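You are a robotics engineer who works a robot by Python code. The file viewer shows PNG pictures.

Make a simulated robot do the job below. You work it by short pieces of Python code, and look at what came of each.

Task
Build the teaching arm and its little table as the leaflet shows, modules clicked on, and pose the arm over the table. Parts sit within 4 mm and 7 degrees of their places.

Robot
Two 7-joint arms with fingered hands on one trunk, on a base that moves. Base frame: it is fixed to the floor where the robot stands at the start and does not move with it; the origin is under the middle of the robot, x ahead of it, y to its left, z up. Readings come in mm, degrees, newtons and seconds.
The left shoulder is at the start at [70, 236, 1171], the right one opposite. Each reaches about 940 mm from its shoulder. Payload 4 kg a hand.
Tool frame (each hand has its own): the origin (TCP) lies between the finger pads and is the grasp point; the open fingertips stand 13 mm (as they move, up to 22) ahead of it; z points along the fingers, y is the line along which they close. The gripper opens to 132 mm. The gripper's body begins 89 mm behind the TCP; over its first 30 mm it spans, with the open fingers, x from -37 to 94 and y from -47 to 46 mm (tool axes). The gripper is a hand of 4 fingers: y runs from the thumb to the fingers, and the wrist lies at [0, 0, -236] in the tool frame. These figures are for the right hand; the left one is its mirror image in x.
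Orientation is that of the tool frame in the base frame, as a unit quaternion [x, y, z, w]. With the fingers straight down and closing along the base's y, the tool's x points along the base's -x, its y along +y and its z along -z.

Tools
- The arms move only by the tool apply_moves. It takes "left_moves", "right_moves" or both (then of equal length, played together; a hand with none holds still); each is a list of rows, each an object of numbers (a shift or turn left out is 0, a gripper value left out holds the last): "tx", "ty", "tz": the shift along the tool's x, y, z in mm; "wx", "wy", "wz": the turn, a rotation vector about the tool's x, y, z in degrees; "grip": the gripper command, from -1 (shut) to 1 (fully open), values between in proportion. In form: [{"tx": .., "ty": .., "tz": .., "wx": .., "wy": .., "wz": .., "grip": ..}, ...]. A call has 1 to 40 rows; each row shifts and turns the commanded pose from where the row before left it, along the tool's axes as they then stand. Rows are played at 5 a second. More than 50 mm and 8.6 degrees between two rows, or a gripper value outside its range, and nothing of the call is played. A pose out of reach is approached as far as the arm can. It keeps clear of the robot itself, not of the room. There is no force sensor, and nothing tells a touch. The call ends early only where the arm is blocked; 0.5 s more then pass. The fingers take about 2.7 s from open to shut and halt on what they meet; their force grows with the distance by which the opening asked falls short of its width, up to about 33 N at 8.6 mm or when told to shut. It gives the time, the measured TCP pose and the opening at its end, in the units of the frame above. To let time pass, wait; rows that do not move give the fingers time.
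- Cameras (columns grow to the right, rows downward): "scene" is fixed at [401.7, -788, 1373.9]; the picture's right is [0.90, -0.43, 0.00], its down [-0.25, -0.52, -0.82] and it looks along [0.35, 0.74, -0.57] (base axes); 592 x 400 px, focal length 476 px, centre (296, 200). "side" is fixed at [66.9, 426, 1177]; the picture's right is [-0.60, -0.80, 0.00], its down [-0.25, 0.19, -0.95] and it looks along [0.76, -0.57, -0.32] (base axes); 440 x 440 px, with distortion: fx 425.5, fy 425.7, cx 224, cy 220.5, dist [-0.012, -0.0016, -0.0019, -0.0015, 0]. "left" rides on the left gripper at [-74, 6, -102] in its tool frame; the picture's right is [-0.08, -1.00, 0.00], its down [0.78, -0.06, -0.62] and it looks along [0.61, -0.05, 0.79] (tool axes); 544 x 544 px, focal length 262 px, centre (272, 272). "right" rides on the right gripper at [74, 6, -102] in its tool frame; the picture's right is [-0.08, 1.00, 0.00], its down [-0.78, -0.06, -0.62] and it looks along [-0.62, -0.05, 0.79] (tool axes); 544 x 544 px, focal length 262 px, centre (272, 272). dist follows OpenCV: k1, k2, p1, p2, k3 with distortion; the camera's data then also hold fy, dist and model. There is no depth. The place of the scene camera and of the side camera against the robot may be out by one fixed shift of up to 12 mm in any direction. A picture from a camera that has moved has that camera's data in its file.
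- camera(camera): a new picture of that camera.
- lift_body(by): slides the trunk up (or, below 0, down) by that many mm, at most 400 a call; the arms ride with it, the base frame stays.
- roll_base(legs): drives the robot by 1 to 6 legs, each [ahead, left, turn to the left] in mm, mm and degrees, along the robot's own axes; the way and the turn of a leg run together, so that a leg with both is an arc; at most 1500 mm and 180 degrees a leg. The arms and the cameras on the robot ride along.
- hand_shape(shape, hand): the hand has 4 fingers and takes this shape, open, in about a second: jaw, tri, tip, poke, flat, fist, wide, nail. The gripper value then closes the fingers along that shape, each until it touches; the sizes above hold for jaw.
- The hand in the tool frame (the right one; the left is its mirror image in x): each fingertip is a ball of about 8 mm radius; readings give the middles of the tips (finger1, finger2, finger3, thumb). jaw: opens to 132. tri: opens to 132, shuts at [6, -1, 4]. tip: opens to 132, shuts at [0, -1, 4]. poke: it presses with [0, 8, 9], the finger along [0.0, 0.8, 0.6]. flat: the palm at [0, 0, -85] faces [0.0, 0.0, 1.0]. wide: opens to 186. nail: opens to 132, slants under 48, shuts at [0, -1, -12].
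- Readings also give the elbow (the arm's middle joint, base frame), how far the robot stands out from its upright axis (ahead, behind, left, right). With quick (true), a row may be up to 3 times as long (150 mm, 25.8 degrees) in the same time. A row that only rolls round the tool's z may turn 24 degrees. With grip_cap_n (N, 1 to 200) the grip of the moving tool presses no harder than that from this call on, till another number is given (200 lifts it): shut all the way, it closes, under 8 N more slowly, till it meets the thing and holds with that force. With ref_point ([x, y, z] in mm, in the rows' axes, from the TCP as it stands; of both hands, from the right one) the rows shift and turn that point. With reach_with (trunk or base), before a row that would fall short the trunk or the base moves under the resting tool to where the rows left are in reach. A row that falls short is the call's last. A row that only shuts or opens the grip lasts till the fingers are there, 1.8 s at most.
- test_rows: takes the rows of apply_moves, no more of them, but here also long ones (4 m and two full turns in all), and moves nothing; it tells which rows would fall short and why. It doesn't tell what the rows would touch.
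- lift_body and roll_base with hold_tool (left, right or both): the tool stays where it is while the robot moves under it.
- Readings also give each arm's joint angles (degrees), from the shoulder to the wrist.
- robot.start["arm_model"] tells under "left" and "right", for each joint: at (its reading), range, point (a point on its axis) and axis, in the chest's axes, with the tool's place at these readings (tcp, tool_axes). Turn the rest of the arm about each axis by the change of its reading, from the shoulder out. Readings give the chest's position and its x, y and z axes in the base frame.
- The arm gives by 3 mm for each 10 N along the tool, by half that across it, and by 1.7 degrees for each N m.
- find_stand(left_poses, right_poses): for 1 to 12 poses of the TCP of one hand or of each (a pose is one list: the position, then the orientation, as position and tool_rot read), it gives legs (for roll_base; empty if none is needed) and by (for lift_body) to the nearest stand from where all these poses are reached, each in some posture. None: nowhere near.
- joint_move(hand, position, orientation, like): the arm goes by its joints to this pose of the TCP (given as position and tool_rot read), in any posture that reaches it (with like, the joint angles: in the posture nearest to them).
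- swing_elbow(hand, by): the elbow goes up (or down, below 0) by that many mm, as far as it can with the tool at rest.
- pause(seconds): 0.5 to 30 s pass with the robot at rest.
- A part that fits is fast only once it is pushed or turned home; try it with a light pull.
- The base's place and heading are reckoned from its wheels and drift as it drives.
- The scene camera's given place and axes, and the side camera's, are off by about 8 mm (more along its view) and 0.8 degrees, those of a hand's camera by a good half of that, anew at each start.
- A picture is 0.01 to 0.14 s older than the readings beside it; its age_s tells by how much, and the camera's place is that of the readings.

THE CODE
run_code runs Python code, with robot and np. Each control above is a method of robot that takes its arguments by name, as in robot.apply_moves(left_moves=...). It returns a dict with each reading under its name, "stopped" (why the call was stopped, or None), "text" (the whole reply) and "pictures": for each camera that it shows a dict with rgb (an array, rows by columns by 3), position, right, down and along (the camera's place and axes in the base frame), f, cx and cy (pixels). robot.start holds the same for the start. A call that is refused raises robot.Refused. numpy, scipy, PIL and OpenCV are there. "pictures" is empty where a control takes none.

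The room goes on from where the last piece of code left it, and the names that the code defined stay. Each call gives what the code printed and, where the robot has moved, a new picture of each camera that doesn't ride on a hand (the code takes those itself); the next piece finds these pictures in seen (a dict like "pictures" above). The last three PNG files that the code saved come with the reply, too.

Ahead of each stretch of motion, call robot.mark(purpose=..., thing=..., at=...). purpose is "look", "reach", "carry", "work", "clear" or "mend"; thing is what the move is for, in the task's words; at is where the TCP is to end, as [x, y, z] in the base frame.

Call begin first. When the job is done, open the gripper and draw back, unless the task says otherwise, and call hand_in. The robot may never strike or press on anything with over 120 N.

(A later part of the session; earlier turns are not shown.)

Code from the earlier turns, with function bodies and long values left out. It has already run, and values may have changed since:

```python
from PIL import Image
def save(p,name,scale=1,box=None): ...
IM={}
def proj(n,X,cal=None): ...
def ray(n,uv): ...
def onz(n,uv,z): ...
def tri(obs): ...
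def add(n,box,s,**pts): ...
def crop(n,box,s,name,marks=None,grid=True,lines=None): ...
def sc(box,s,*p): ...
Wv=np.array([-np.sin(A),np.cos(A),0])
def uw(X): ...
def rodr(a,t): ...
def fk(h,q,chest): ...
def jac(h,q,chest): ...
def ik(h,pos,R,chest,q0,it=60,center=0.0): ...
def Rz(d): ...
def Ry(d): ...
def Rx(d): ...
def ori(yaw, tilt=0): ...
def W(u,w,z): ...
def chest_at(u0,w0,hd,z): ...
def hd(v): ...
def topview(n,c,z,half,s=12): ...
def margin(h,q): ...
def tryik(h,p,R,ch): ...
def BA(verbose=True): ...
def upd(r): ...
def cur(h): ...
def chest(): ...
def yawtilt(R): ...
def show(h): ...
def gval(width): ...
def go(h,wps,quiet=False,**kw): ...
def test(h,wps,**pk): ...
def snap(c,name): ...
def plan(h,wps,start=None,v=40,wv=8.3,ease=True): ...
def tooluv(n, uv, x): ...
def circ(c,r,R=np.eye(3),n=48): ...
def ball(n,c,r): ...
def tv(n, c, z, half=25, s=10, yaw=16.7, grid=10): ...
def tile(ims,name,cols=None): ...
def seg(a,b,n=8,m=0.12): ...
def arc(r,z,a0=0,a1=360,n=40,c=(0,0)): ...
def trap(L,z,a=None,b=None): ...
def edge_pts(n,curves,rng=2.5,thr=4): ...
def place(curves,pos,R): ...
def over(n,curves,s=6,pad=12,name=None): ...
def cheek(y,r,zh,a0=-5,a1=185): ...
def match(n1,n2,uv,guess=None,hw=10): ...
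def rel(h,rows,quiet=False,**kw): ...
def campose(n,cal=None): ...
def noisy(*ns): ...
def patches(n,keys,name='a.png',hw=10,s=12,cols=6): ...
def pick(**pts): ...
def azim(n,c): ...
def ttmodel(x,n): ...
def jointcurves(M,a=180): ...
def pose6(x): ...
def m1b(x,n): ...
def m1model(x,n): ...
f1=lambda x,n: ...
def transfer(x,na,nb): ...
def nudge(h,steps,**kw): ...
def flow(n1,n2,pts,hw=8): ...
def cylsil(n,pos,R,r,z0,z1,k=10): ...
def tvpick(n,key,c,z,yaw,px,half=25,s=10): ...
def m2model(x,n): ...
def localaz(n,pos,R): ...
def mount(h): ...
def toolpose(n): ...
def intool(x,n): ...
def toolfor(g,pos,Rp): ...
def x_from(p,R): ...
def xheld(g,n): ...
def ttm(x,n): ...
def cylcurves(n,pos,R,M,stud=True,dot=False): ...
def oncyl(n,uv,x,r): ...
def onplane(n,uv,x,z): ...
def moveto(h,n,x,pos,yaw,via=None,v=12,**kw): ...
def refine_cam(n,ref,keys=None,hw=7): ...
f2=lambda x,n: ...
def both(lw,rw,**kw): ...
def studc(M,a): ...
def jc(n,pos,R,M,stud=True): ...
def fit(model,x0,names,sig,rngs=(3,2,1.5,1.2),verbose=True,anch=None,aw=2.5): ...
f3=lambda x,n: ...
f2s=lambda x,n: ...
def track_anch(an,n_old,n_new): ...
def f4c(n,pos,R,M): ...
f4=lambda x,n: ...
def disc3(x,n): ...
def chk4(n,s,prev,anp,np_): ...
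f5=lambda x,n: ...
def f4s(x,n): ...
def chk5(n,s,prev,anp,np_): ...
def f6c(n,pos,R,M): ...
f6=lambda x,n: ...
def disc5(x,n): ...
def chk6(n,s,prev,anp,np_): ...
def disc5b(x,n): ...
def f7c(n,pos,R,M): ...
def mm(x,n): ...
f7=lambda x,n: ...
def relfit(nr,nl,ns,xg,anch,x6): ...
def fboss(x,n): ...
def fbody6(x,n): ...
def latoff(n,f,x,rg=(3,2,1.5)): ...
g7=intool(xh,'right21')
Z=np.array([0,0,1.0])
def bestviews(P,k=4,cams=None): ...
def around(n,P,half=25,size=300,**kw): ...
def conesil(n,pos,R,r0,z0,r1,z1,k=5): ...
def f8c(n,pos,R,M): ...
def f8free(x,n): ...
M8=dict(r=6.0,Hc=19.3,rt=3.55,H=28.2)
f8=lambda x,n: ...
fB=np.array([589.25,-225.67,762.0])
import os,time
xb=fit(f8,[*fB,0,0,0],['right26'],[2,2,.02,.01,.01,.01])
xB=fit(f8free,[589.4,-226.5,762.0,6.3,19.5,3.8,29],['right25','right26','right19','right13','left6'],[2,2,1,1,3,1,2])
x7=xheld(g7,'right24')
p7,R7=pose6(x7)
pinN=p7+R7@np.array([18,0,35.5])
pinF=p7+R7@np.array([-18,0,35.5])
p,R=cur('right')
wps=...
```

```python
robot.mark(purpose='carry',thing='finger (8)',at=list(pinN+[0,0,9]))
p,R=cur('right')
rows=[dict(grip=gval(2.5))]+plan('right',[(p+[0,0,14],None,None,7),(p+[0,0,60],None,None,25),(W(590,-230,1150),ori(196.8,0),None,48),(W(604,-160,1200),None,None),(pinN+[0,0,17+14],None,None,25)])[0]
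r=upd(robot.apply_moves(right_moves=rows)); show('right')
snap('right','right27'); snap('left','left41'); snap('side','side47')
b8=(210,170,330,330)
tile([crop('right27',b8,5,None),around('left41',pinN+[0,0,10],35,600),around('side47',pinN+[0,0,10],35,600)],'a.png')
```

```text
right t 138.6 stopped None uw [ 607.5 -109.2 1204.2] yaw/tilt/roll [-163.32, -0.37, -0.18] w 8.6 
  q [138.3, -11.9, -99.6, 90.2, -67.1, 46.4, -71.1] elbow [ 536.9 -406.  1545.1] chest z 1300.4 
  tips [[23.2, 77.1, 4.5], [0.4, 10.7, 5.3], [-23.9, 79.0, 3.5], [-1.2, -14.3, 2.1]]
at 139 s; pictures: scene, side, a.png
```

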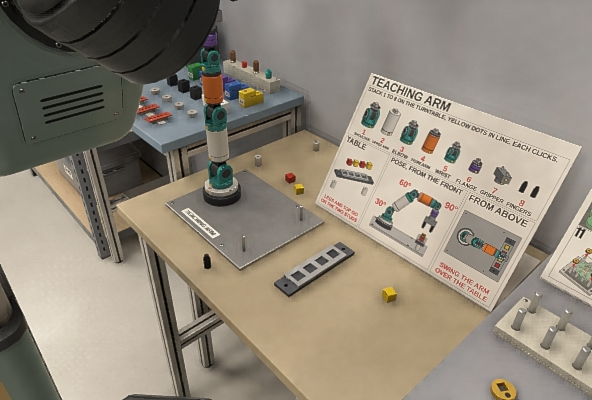

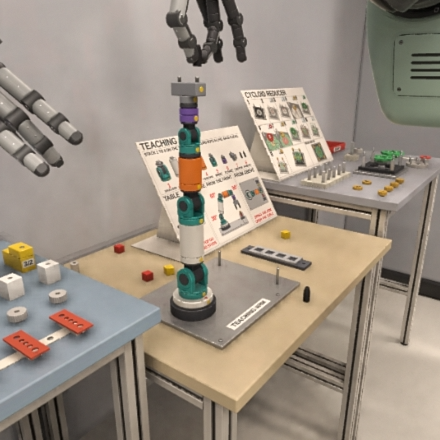

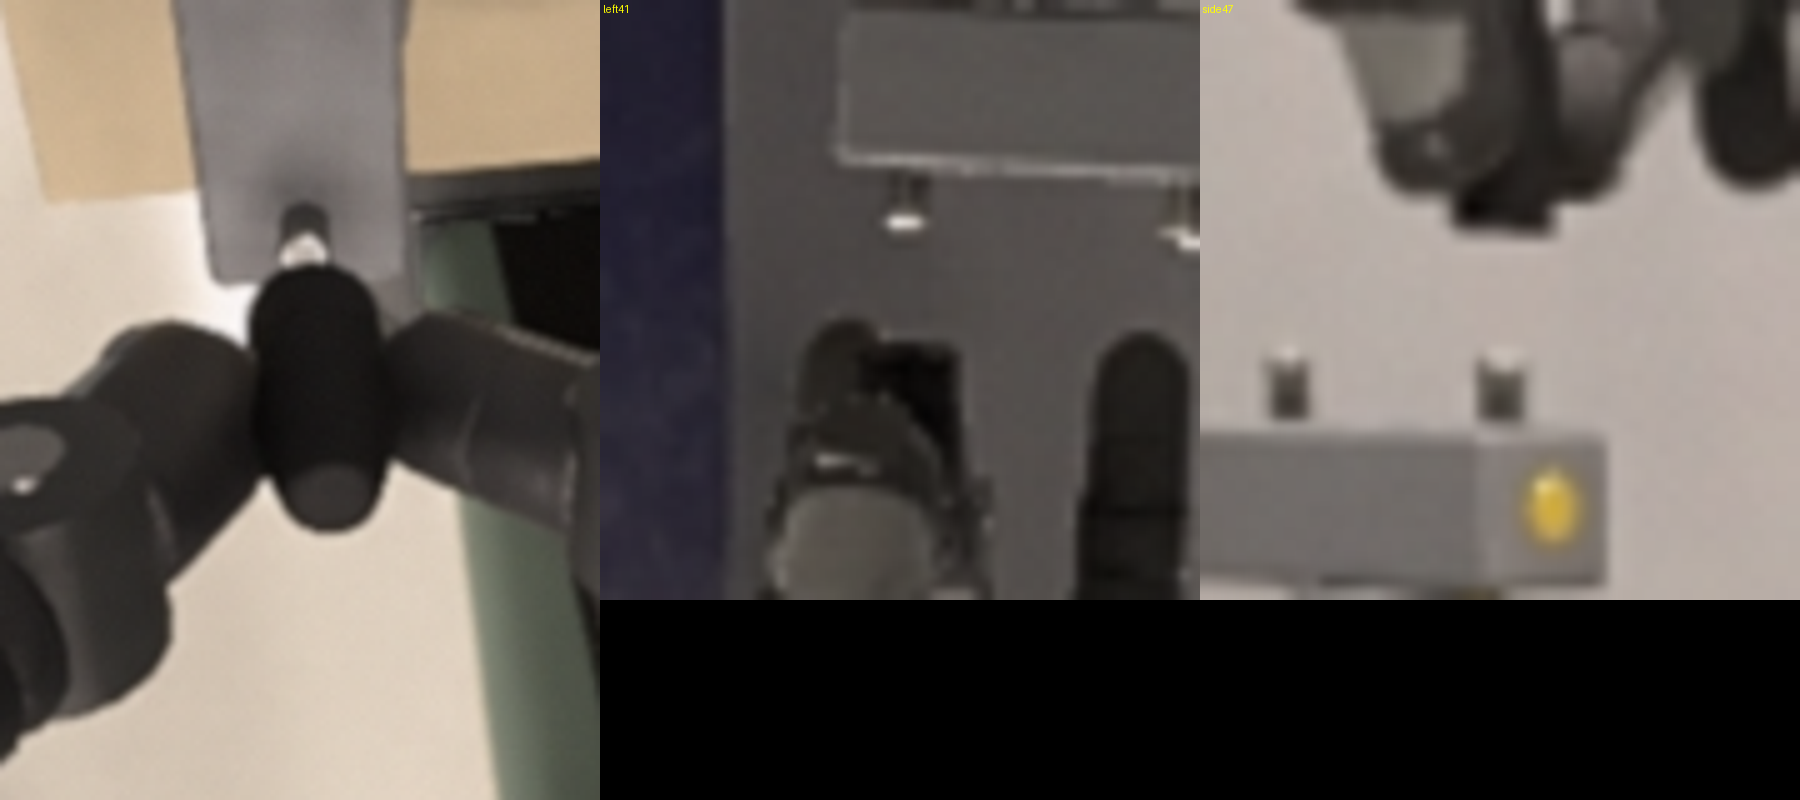

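```python
def f8h(x,n):
    pos,R=pose6(x); M=M8; a=localaz(n,pos,R)
    if IM[n][0]=='right':
        return place(cylsil(n,pos,R,M['r'],0.5,3.5,3)+conesil(n,pos,R,M['r'],M['Hc'],M['rt'],M['H'])+[arc(M['r'],0,a+25,a+85,8),arc(M['r'],0,a-85,a-25,8),arc(M['rt'],M['H'],a+115,a+245,10)],pos,R)
    return place(cylsil(n,pos,R,M['r'],0.5,3,3)+[arc(M['r'],0,a-55,a+55,6)],pos,R)
xg=xheld(intool(np.r_[xB[:3],0,0,0],'right26'),'right27'); print(xg)
xa=fit(f8h,np.r_[xg[:3],0,0,0],['right27'],[1,1,1,.01,5,5])
xa2=fit(f8h,np.r_[xg[:3],0,0,0],['right27','side47'],[1,1,1,.01,5,5])
print(uw(xa[:3]),uw(xa2[:3]))
def pinm(P,n,r=3.0,h=10):
    P=np.array(P[:3]); R=np.eye(3); a=localaz(n,P,R)
    return place(cylsil(n,P,R,r,-h+1,-2,5)+[arc(r,-h,a-80,a+80,8),arc(r-0.7,0,0,360,20)],P,R)
pn=pinN+[0,0,2.5]
tile([over(n,f8h(xa2,n)+pinm(pn,n),10,pad=8) for n in ['right27','left41','side47']],'a.png')
```

```text
[ 613.1   71.8 1184.7    0.1    0.4   -0.3]
fit [614.84, 71.78, 1186.58, -0.0, 2.97, 0.71] sd [0.56, 0.13, 1.24, 0.01, 0.4, 1.04] rms 0.3 anch []
fit [615.36, 71.85, 1187.89, 0.0, 2.58, 1.81] sd [0.18, 0.08, 0.3, 0.01, 0.26, 0.4] rms 0.42 anch []
[ 609.5 -107.9 1186.6] [ 610.1 -108.  1187.9]
at 139 s; pictures: a.png
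```

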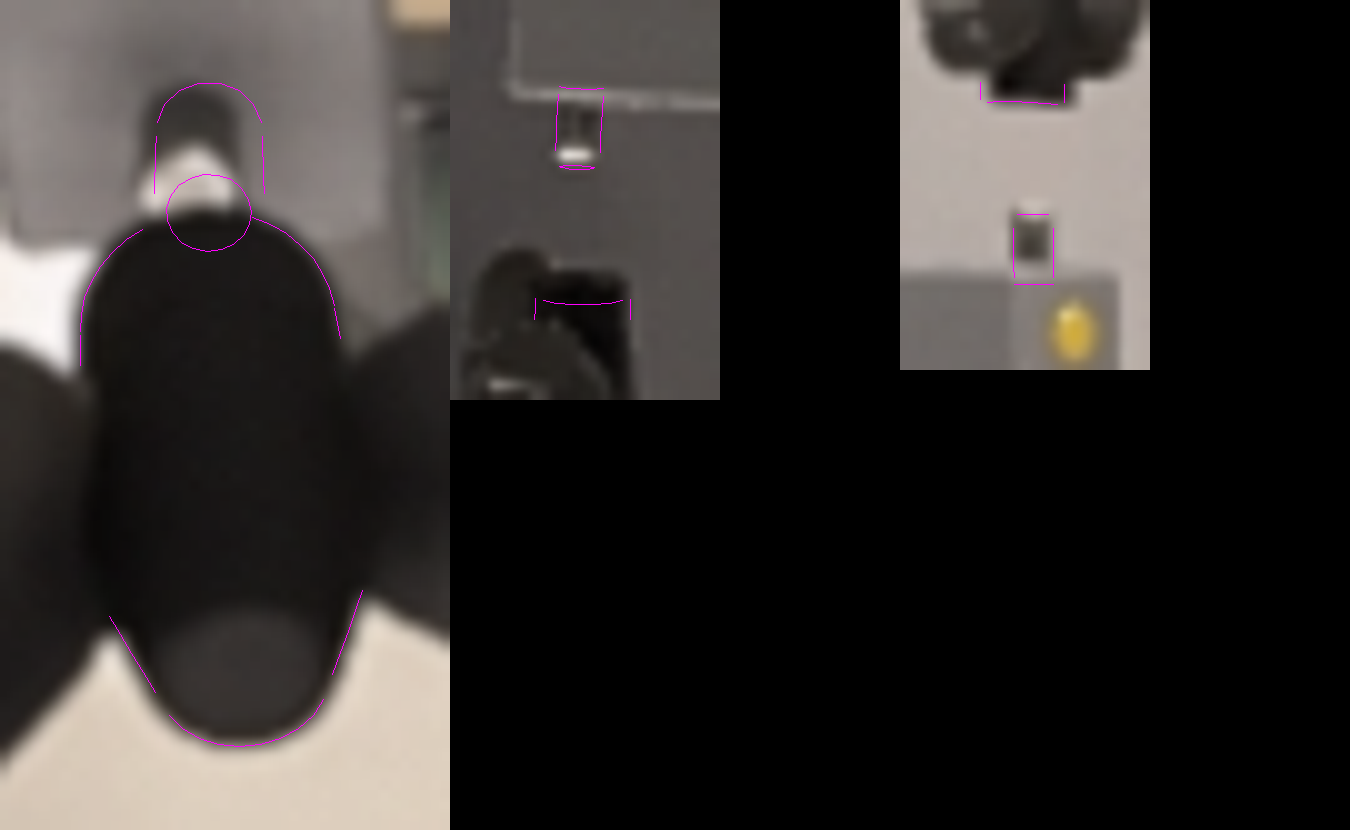

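```python
xh=np.r_[W(609.3,-107.9,1186.4),0,2.8,1.0]
r=moveto('right','right27',xh,W(608.3,-106.8,1173.6),0,v=5)
g8=intool(xh,'right27')
snap('right','right28'); snap('left','left42'); snap('side','side48')
xg=xheld(g8,'right28'); print(uw(xg[:3]),xg[3:])
pn=W(608.3,-106.8,1171.2)
tile([over(n,f8h(xg,n)+pinm(pn,n,2.8,8.8),10,pad=14) for n in ['right28','left42','side48']],'a.png')
tile([crop('right28',b8,5,None),around('left42',pinN+[0,0,5],25,600),around('side48',pinN+[0,0,5],25,600)],'b.png')
```

```text
right t 139.7 stopped None uw [ 606.8 -107.9 1190.8] yaw/tilt/roll [-162.99, -0.53, 2.63] w 8.6 
  q [136.7, -15.2, -99.2, 87.5, -71.3, 45.8, -73.8] elbow [ 535.6 -388.8 1536.8] chest z 1300.4 
  tips [[23.2, 77.1, 4.5], [0.4, 10.7, 5.3], [-23.9, 79.0, 3.5], [-1.2, -14.3, 2.1]]
[ 608.4 -106.2 1173.8] [0.4 0.2 0.1]
at 140 s; pictures: scene, side, a.png, b.png
```

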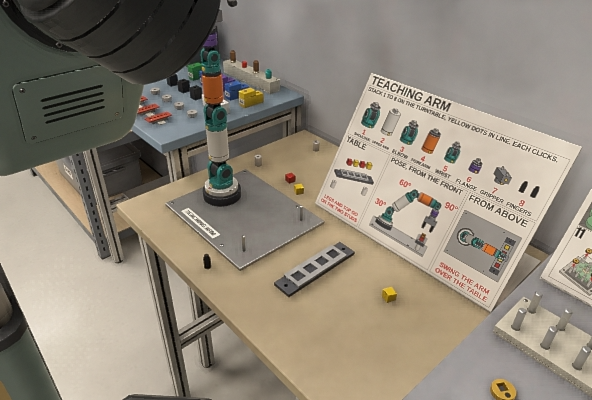

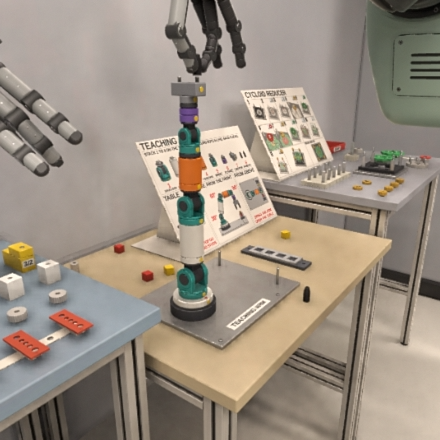

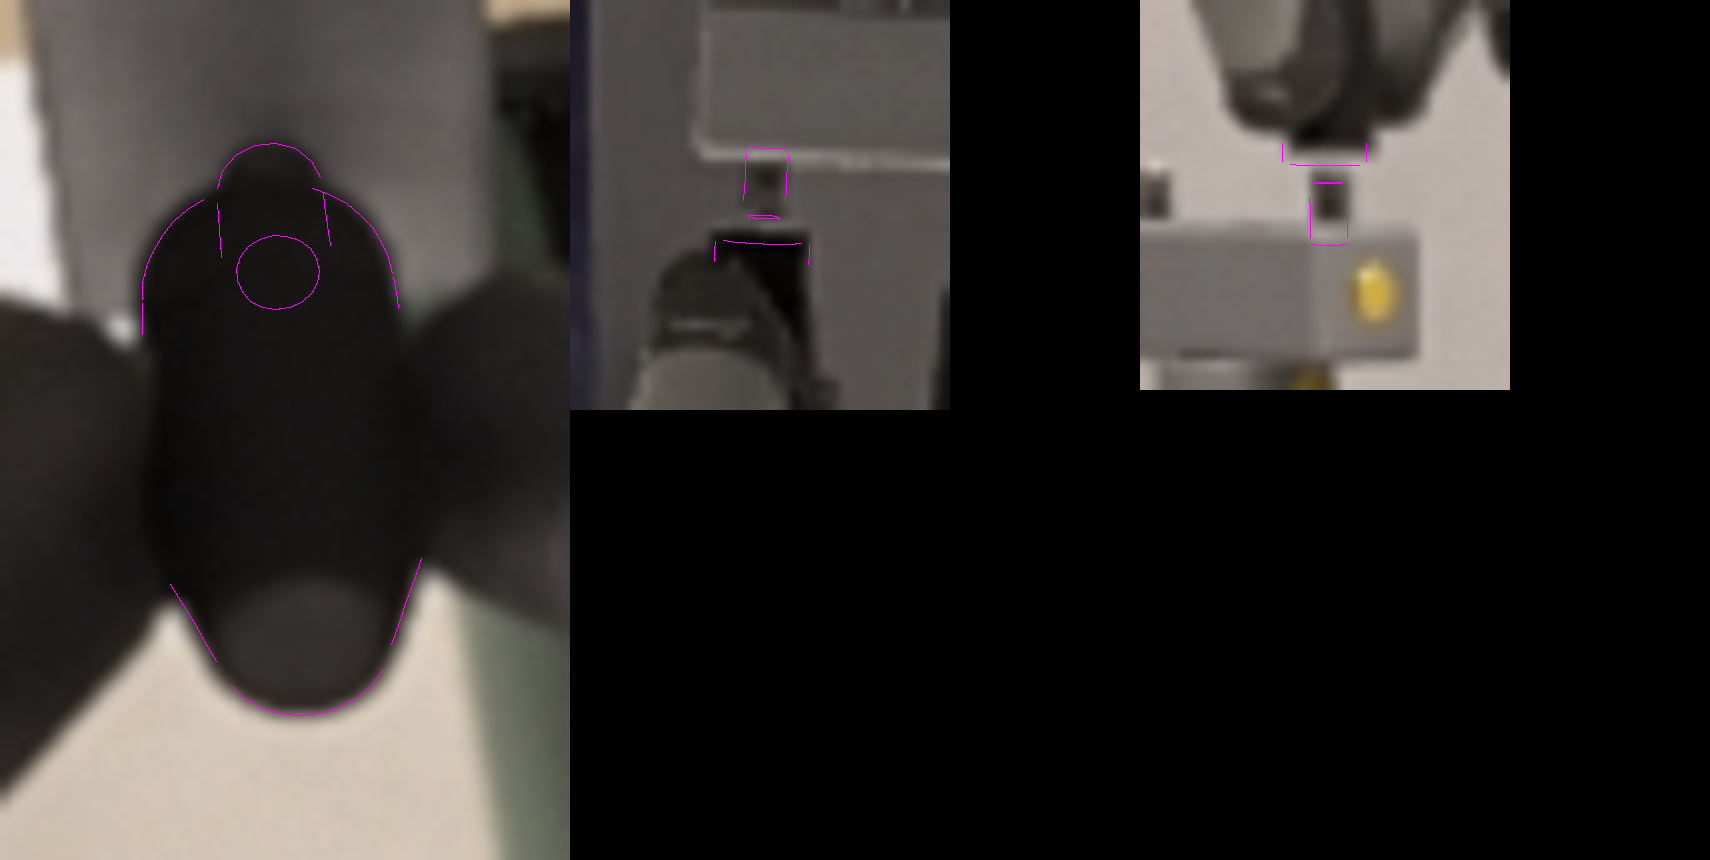

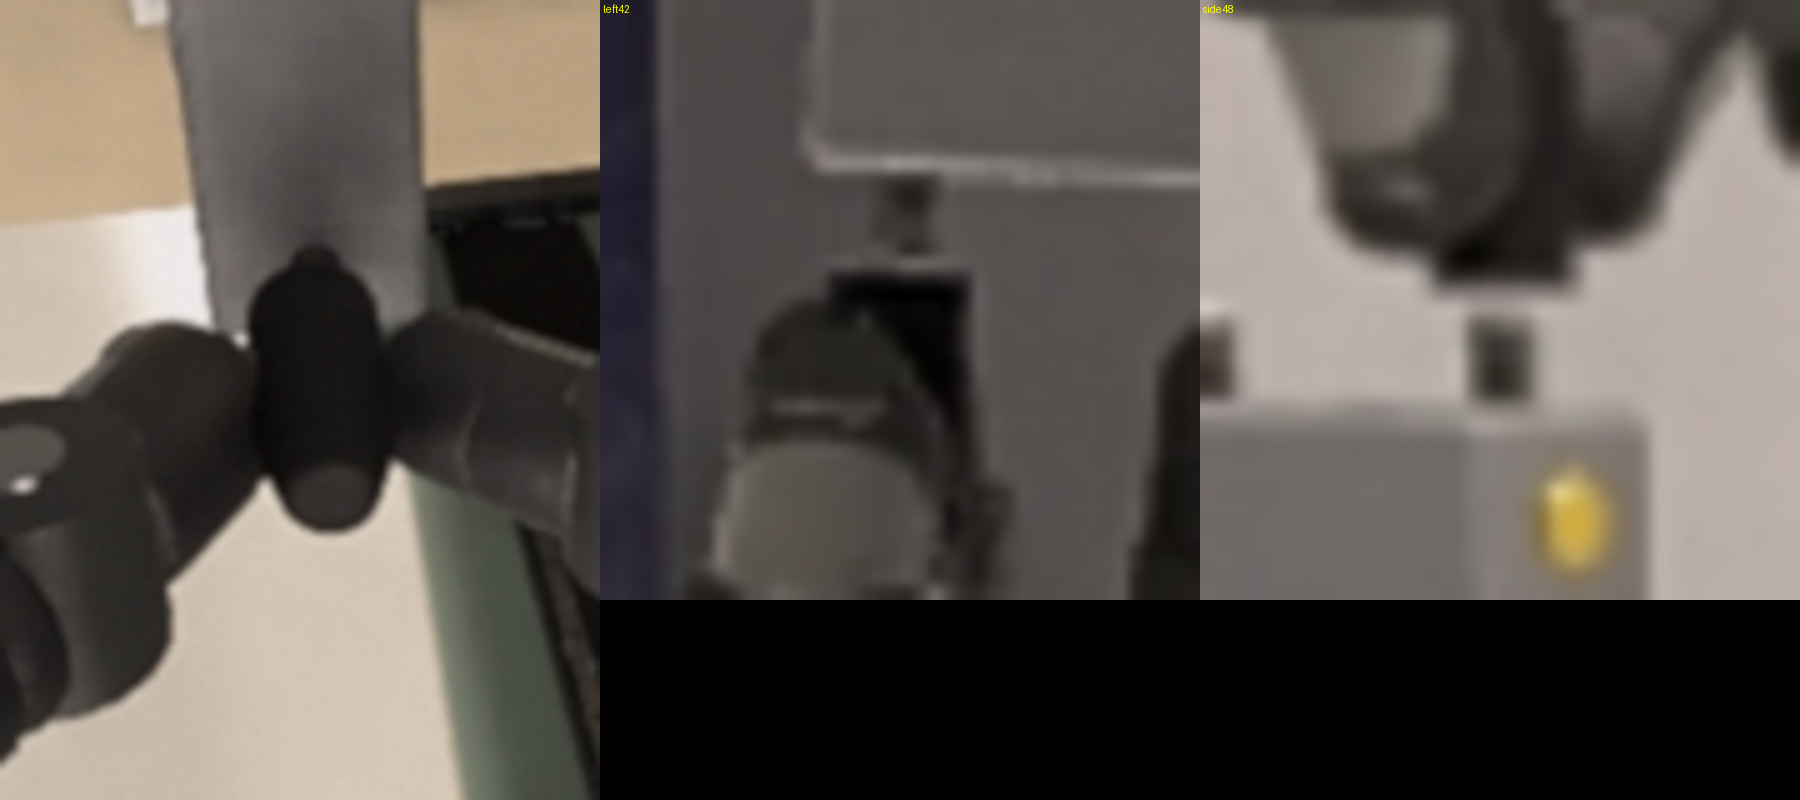

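```python
robot.mark(purpose='work',thing='finger (click on)',at=list(W(607,-108,1180)))
p0=cur('right')[0].copy()
r=nudge('right',[(-0.3*Wv-1.0*Z,0,3),((0,0,-12.0),0,2.5)])
print('moved',cur('right')[0]-p0)
snap('right','right29'); snap('left','left43'); snap('side','side49')
tile([crop('right29',b8,5,None),around('left43',pinN+[0,0,5],25,600),around('side49',pinN+[0,0,5],25,600)],'b.png')
```

```text
right t 141.6 stopped None uw [ 606.  -107.4 1179.9] yaw/tilt/roll [-163.22, -0.64, 2.76] w 9.6 
  q [136.2, -15.0, -100.3, 89.0, -69.1, 44.8, -71.9] elbow [ 539.  -390.3 1532.5] chest z 1300.5 
  tips [[23.2, 77.1, 4.5], [0.4, 10.7, 5.3], [-23.0, 77.5, 3.0], [0.1, -12.8, 3.5]]
moved [ -0.9   0.3 -10.9]
at 142 s; pictures: scene, side, b.png
```

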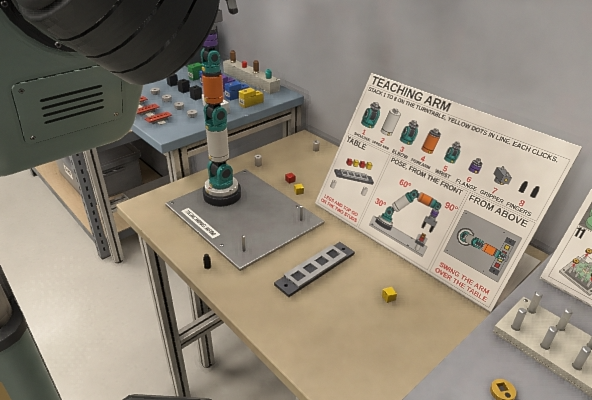

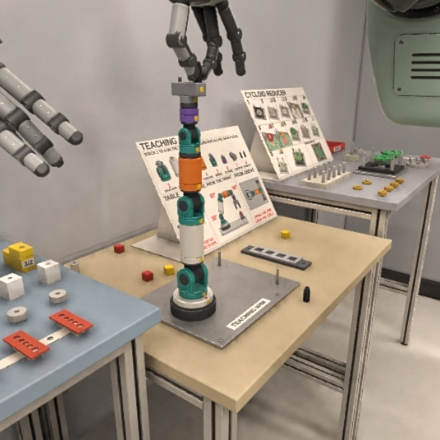

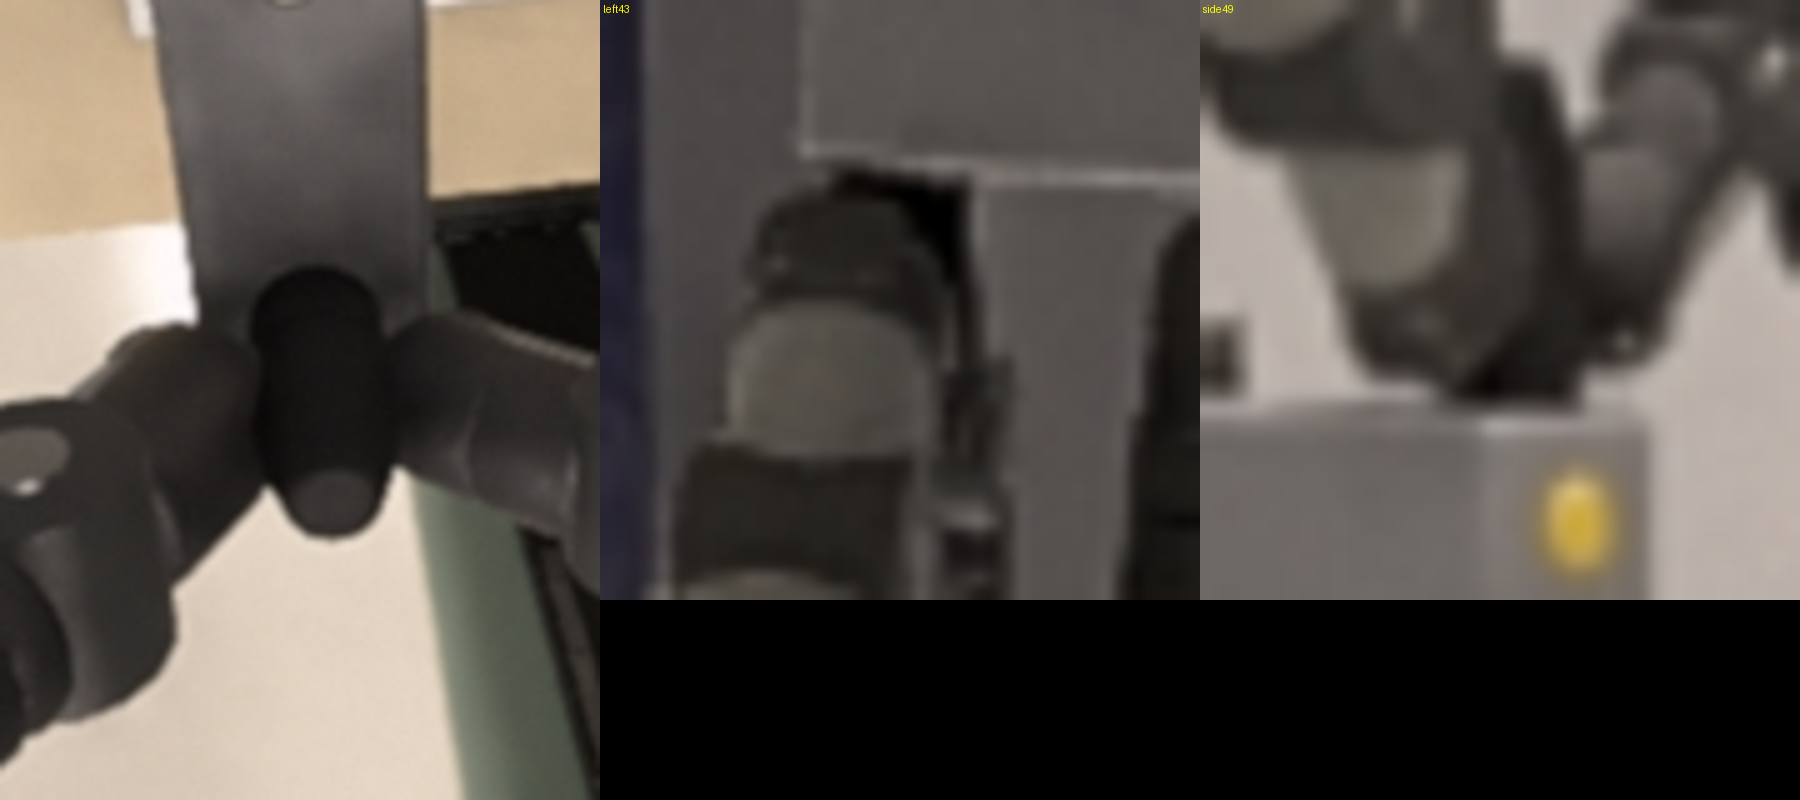

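```python
p0=cur('right')[0].copy()
r=nudge('right',[((0,0,-2.6),0,1.3)],ease=False); p1=cur('right')[0].copy(); print('press',p1-p0)
snap('right','right30a')
r=nudge('right',[((0,0,7.4),0,3)],ease=False); p2=cur('right')[0].copy(); print('pull',p2-p0)
snap('right','right30'); snap('left','left44'); snap('side','side50')
tile([crop('right30',b8,5,None),around('left44',pinN+[0,0,5],25,600),around('side50',pinN+[0,0,5],25,600)],'b.png')
tile([crop(n,b8,5,None) for n in ['right29','right30a','right30']],'a.png')
```

```text
right t 142.3 stopped None uw [ 604.8 -107.8 1178.5] yaw/tilt/roll [-163.22, -0.64, 2.76] w 9.7 
  q [136.1, -15.1, -100.3, 89.1, -69.0, 44.6, -71.8] elbow [ 542.7 -390.1 1530.1] chest z 1301.4 
  tips [[23.2, 77.1, 4.5], [0.3, 10.8, 4.0], [-23.0, 77.5, 3.0], [-0.4, -13.1, 1.6]]
press [-1.  -0.7 -1.4]
right t 143.3 stopped None uw [ 607.3 -107.6 1181.7] yaw/tilt/roll [-163.1, -0.41, 2.72] w 9.2 
  q [136.4, -15.0, -100.2, 89.0, -69.3, 45.0, -72.0] elbow [ 540.2 -389.4 1535. ] chest z 1299.9 
  tips [[22.8, 76.7, 4.0], [0.3, 10.0, 4.4], [-22.7, 76.3, 3.9], [-0.4, -12.8, 3.1]]
pull [1.3 0.2 1.8]
at 143 s; pictures: scene, side, b.png, a.png
```

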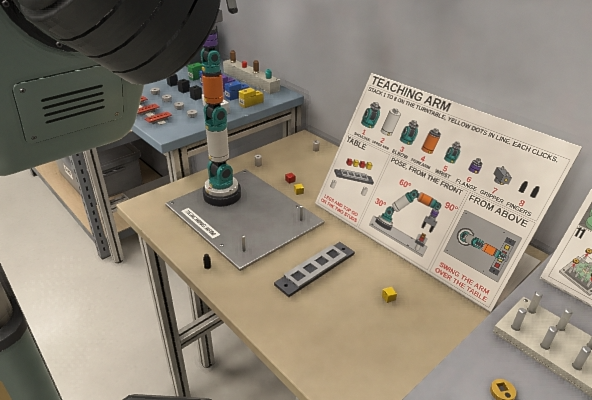

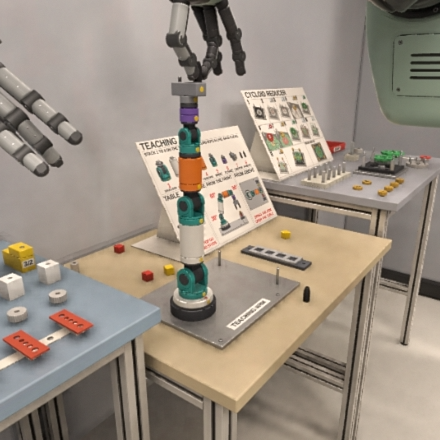

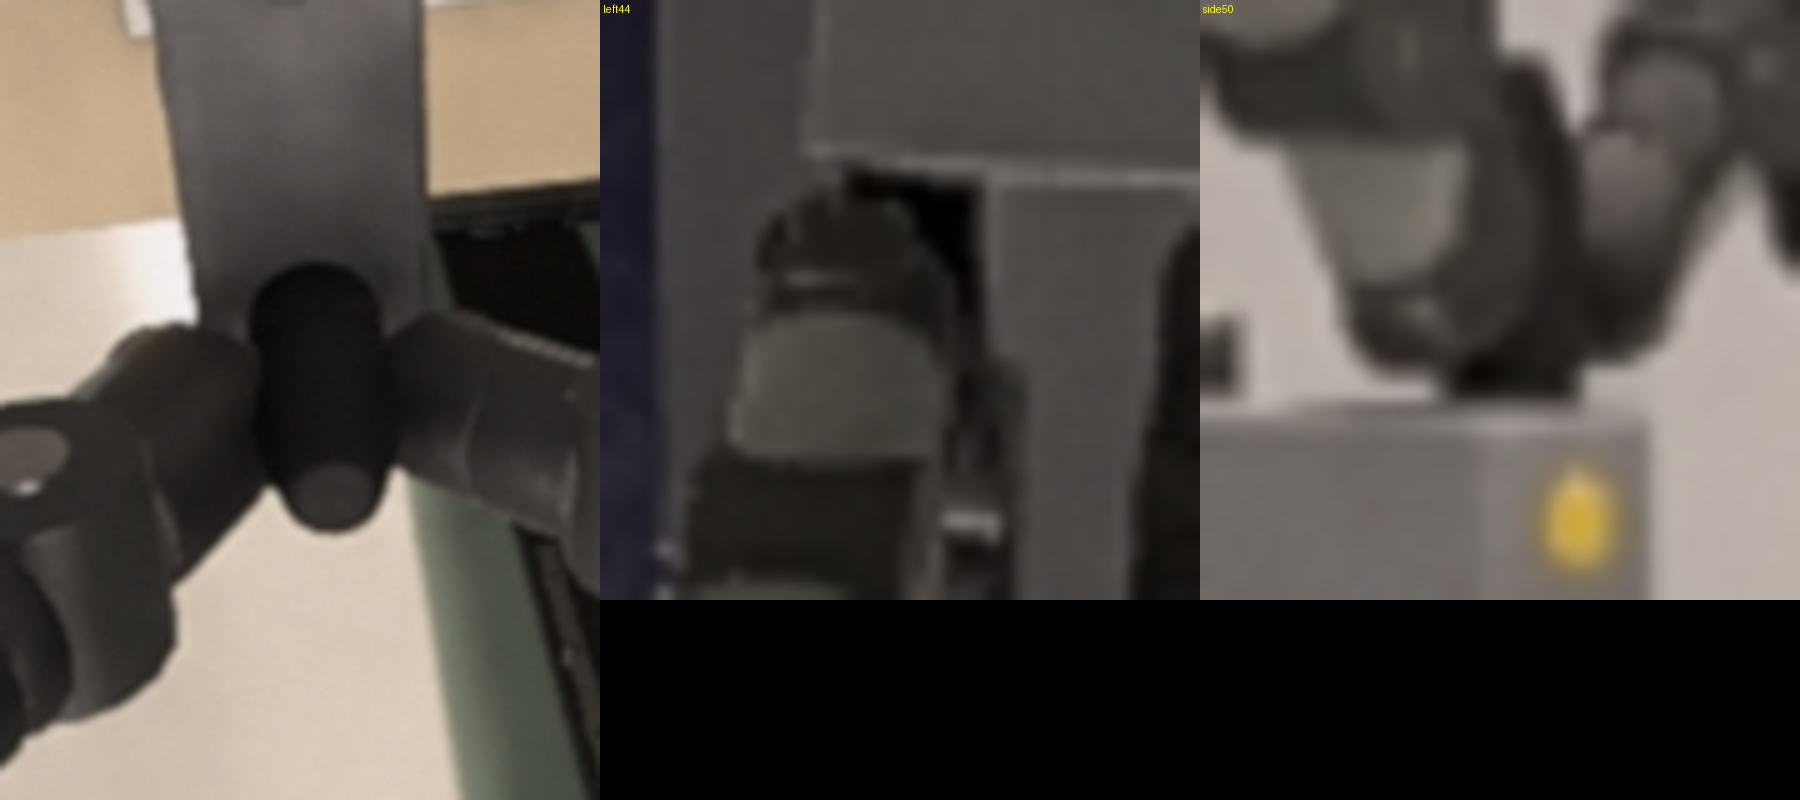

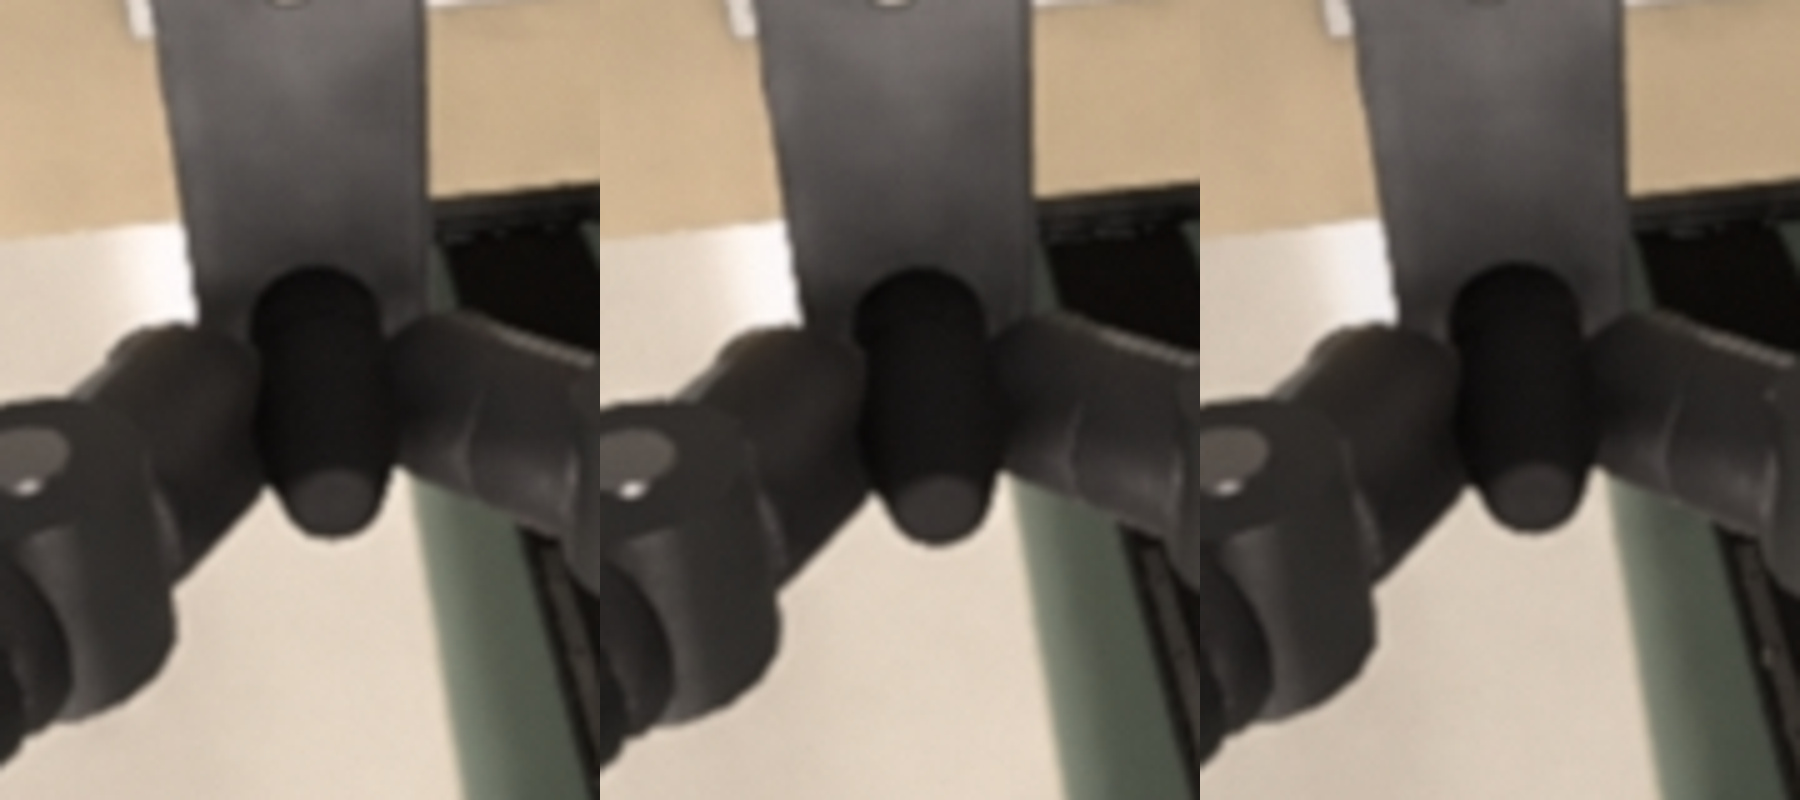

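```python
r=nudge('right',[((0,0,1.7),0,2)],ease=False); p2=cur('right')[0].copy(); print('pull',p2-p0)
snap('right','right31'); snap('left','left45'); snap('side','side51')
tile([crop(n,(210,150,330,300),4,None) for n in ['right29','right30','right31']]+[around(n,pinN+[0,0,5],25,480) for n in ['side49','side50','side51']],'a.png',3)
```

```text
right t 144.1 stopped None uw [ 606.8 -107.7 1183.8] yaw/tilt/roll [-163.1, -0.41, 2.72] w 8.8 
  q [136.7, -14.9, -100.2, 88.8, -69.4, 45.4, -72.3] elbow [ 539.8 -392.3 1534.7] chest z 1300.1 
  tips [[23.0, 74.7, 5.6], [0.2, 10.9, 5.3], [-23.3, 74.1, 5.5], [0.1, -13.0, 2.4]]
pull [ 0.9 -0.1  3.9]
at 144 s; pictures: scene, side, a.png
```

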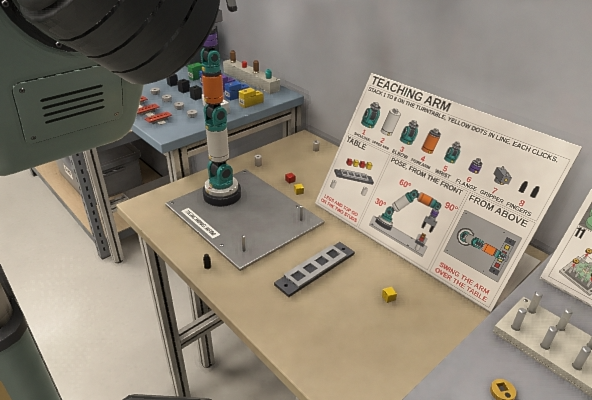

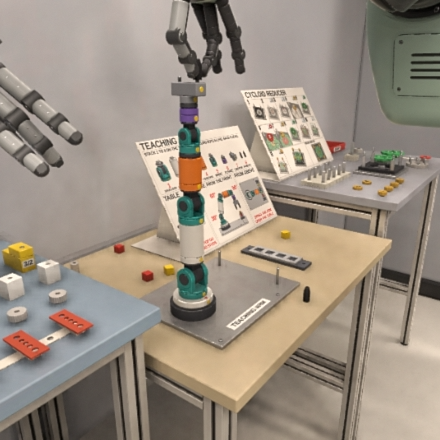

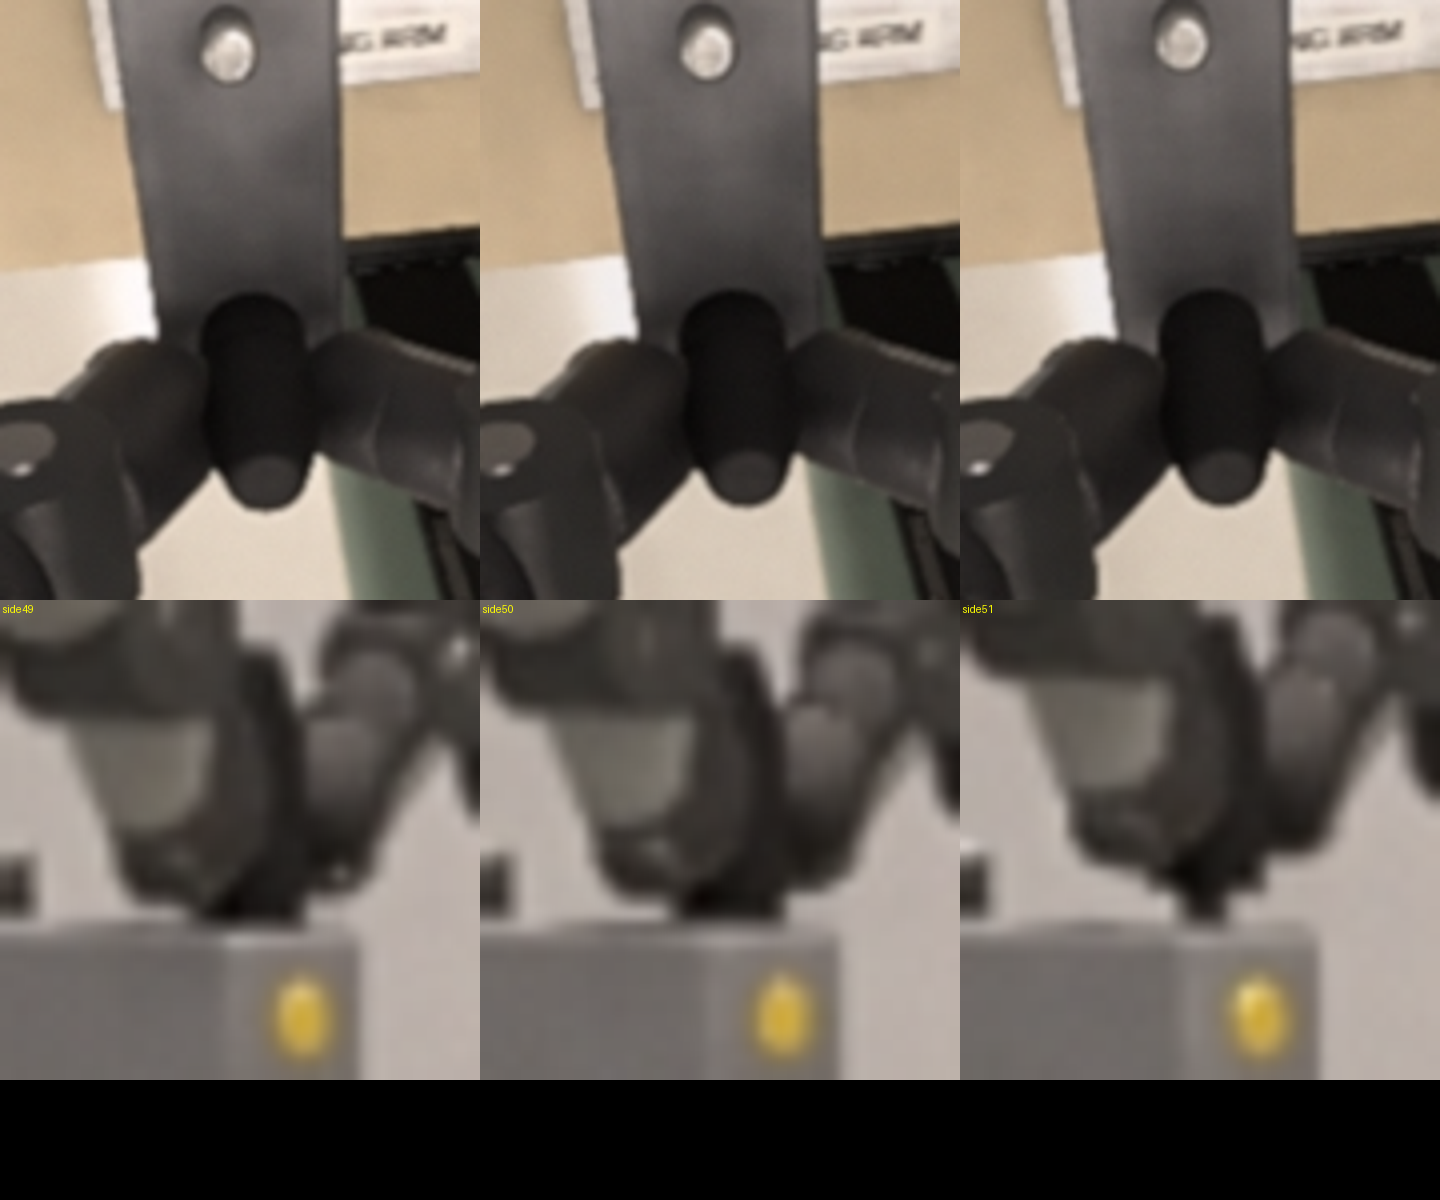

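```python
robot.mark(purpose='work',thing='finger (press home again)',at=list(W(607,-108,1180)))
r=nudge('right',[((0,0,8.0),0,4)],ease=False)
snap('right','right32'); snap('left','left46'); snap('side','side52')
tile([crop('right32',b8,5,None),around('left46',pinN+[0,0,5],25,600),around('side52',pinN+[0,0,5],25,600)],'b.png')
```

```text
right t 145.0 stopped None uw [ 606.3 -107.  1191.3] yaw/tilt/roll [-163.1, -0.41, 2.72] w 8.7 
  q [136.7, -14.9, -99.0, 87.8, -71.6, 45.7, -73.7] elbow [ 539.8 -392.3 1534.7] chest z 1299.7 
  tips [[23.6, 78.2, 3.9], [0.2, 10.9, 5.3], [-23.0, 77.7, 4.2], [0.1, -13.0, 2.4]]
at 145 s; pictures: scene, side, b.png
```

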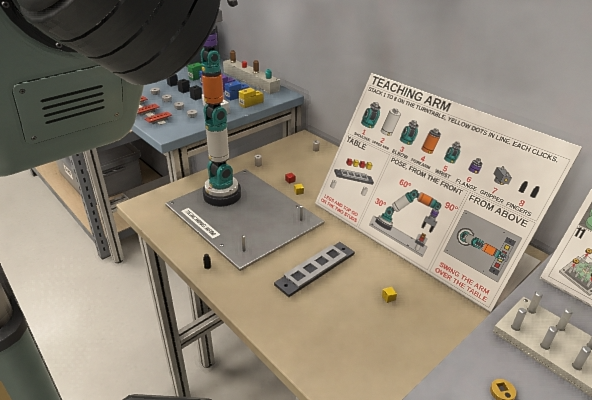

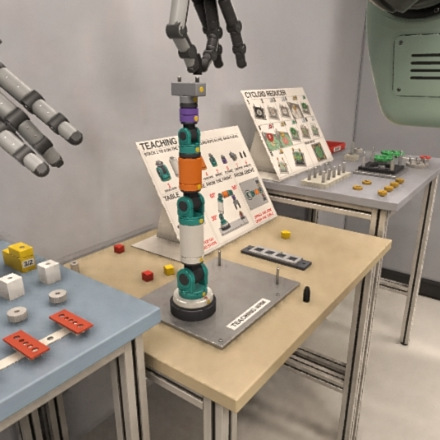

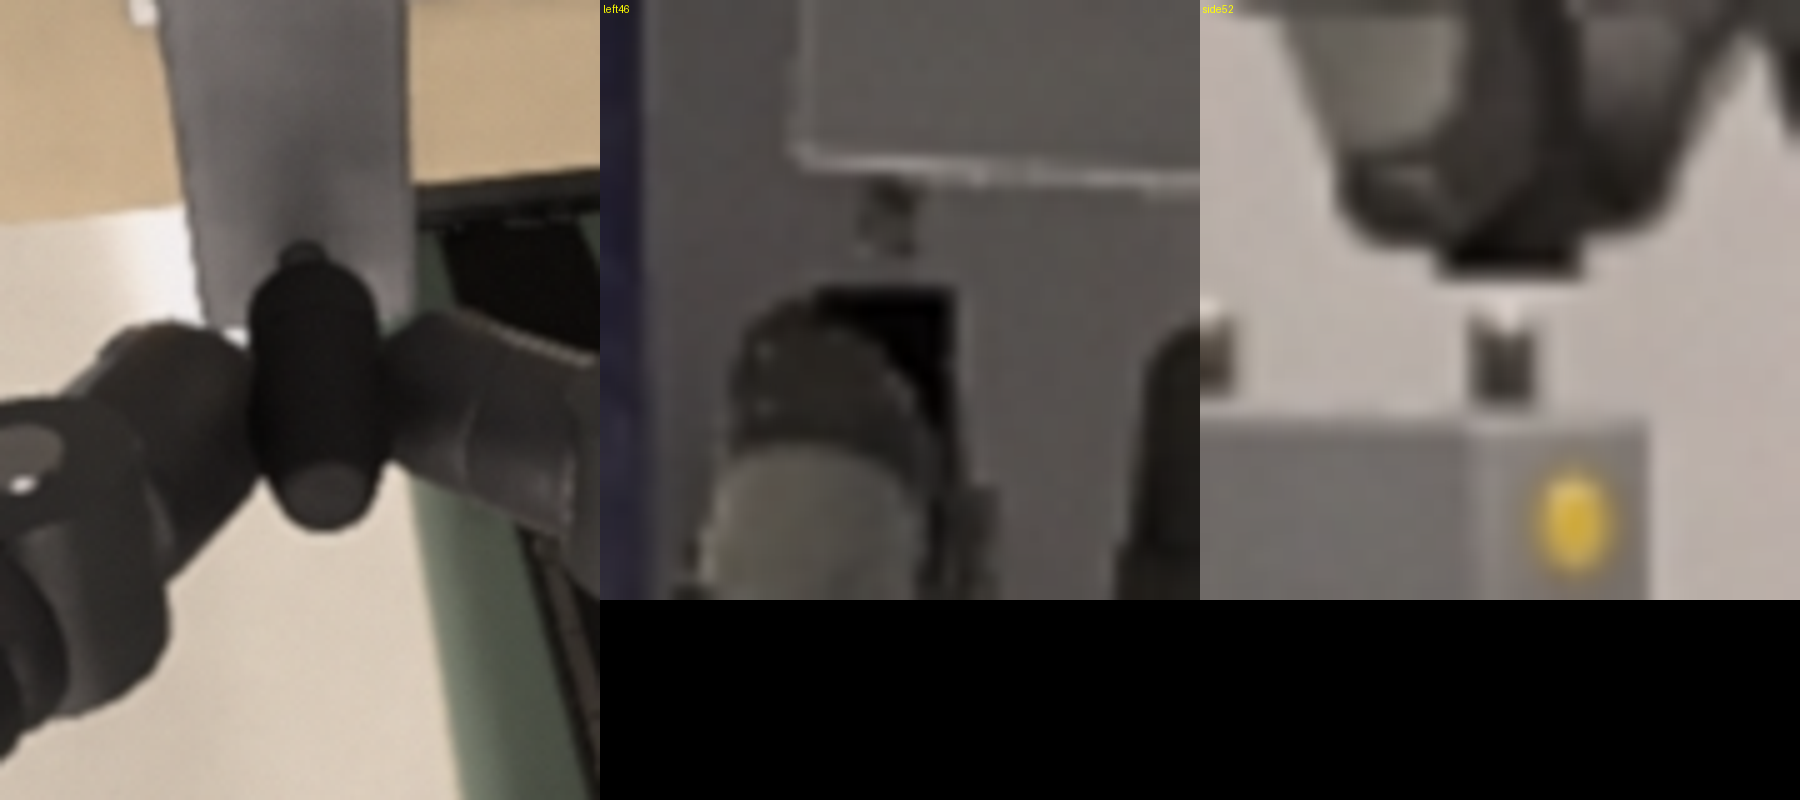

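```python
p0=cur('right')[0].copy()
r=nudge('right',[(0.4*Wv-1.5*Z,0,3),((0,0,-12.0),0,3),((0,0,-3.8),0,1.3)],ease=False); print('press',cur('right')[0]-p0)
snap('right','right33'); snap('side','side53')
r=nudge('right',[((0,0,7.3),0,2.5)]); print('pull',cur('right')[0]-p0)
snap('right','right34'); snap('left','left47'); snap('side','side54')
tile([crop(n,(210,150,330,300),4,None) for n in ['right30','right33','right34']]+[around(n,pinN+[0,0,5],25,480) for n in ['side50','side53','side54']],'a.png',3)
```

```text
right t 146.9 stopped None uw [ 606.  -105.5 1178.9] yaw/tilt/roll [-163.1, -0.54, 2.63] w 9.1 
  q [136.2, -15.2, -100.3, 88.8, -69.0, 44.8, -71.9] elbow [ 541.  -391.7 1534.4] chest z 1301.7 
  tips [[22.9, 78.5, 2.9], [0.2, 10.9, 5.3], [-23.0, 77.7, 4.2], [-0.1, -13.7, 3.2]]
press [ -0.7   1.4 -12.4]
right t 148.2 stopped None uw [ 606.7 -106.  1180.2] yaw/tilt/roll [-163.1, -0.41, 2.72] w 8.3 
  q [135.5, -15.2, -99.3, 88.2, -71.1, 44.4, -73.0] elbow [ 543.8 -392.  1530.2] chest z 1299.6 
  tips [[22.8, 75.2, 4.9], [0.2, 10.9, 5.3], [-23.5, 74.6, 5.3], [-0.2, -13.8, 3.4]]
pull [  0.1   1.1 -11.1]
at 148 s; pictures: scene, side, a.png
```

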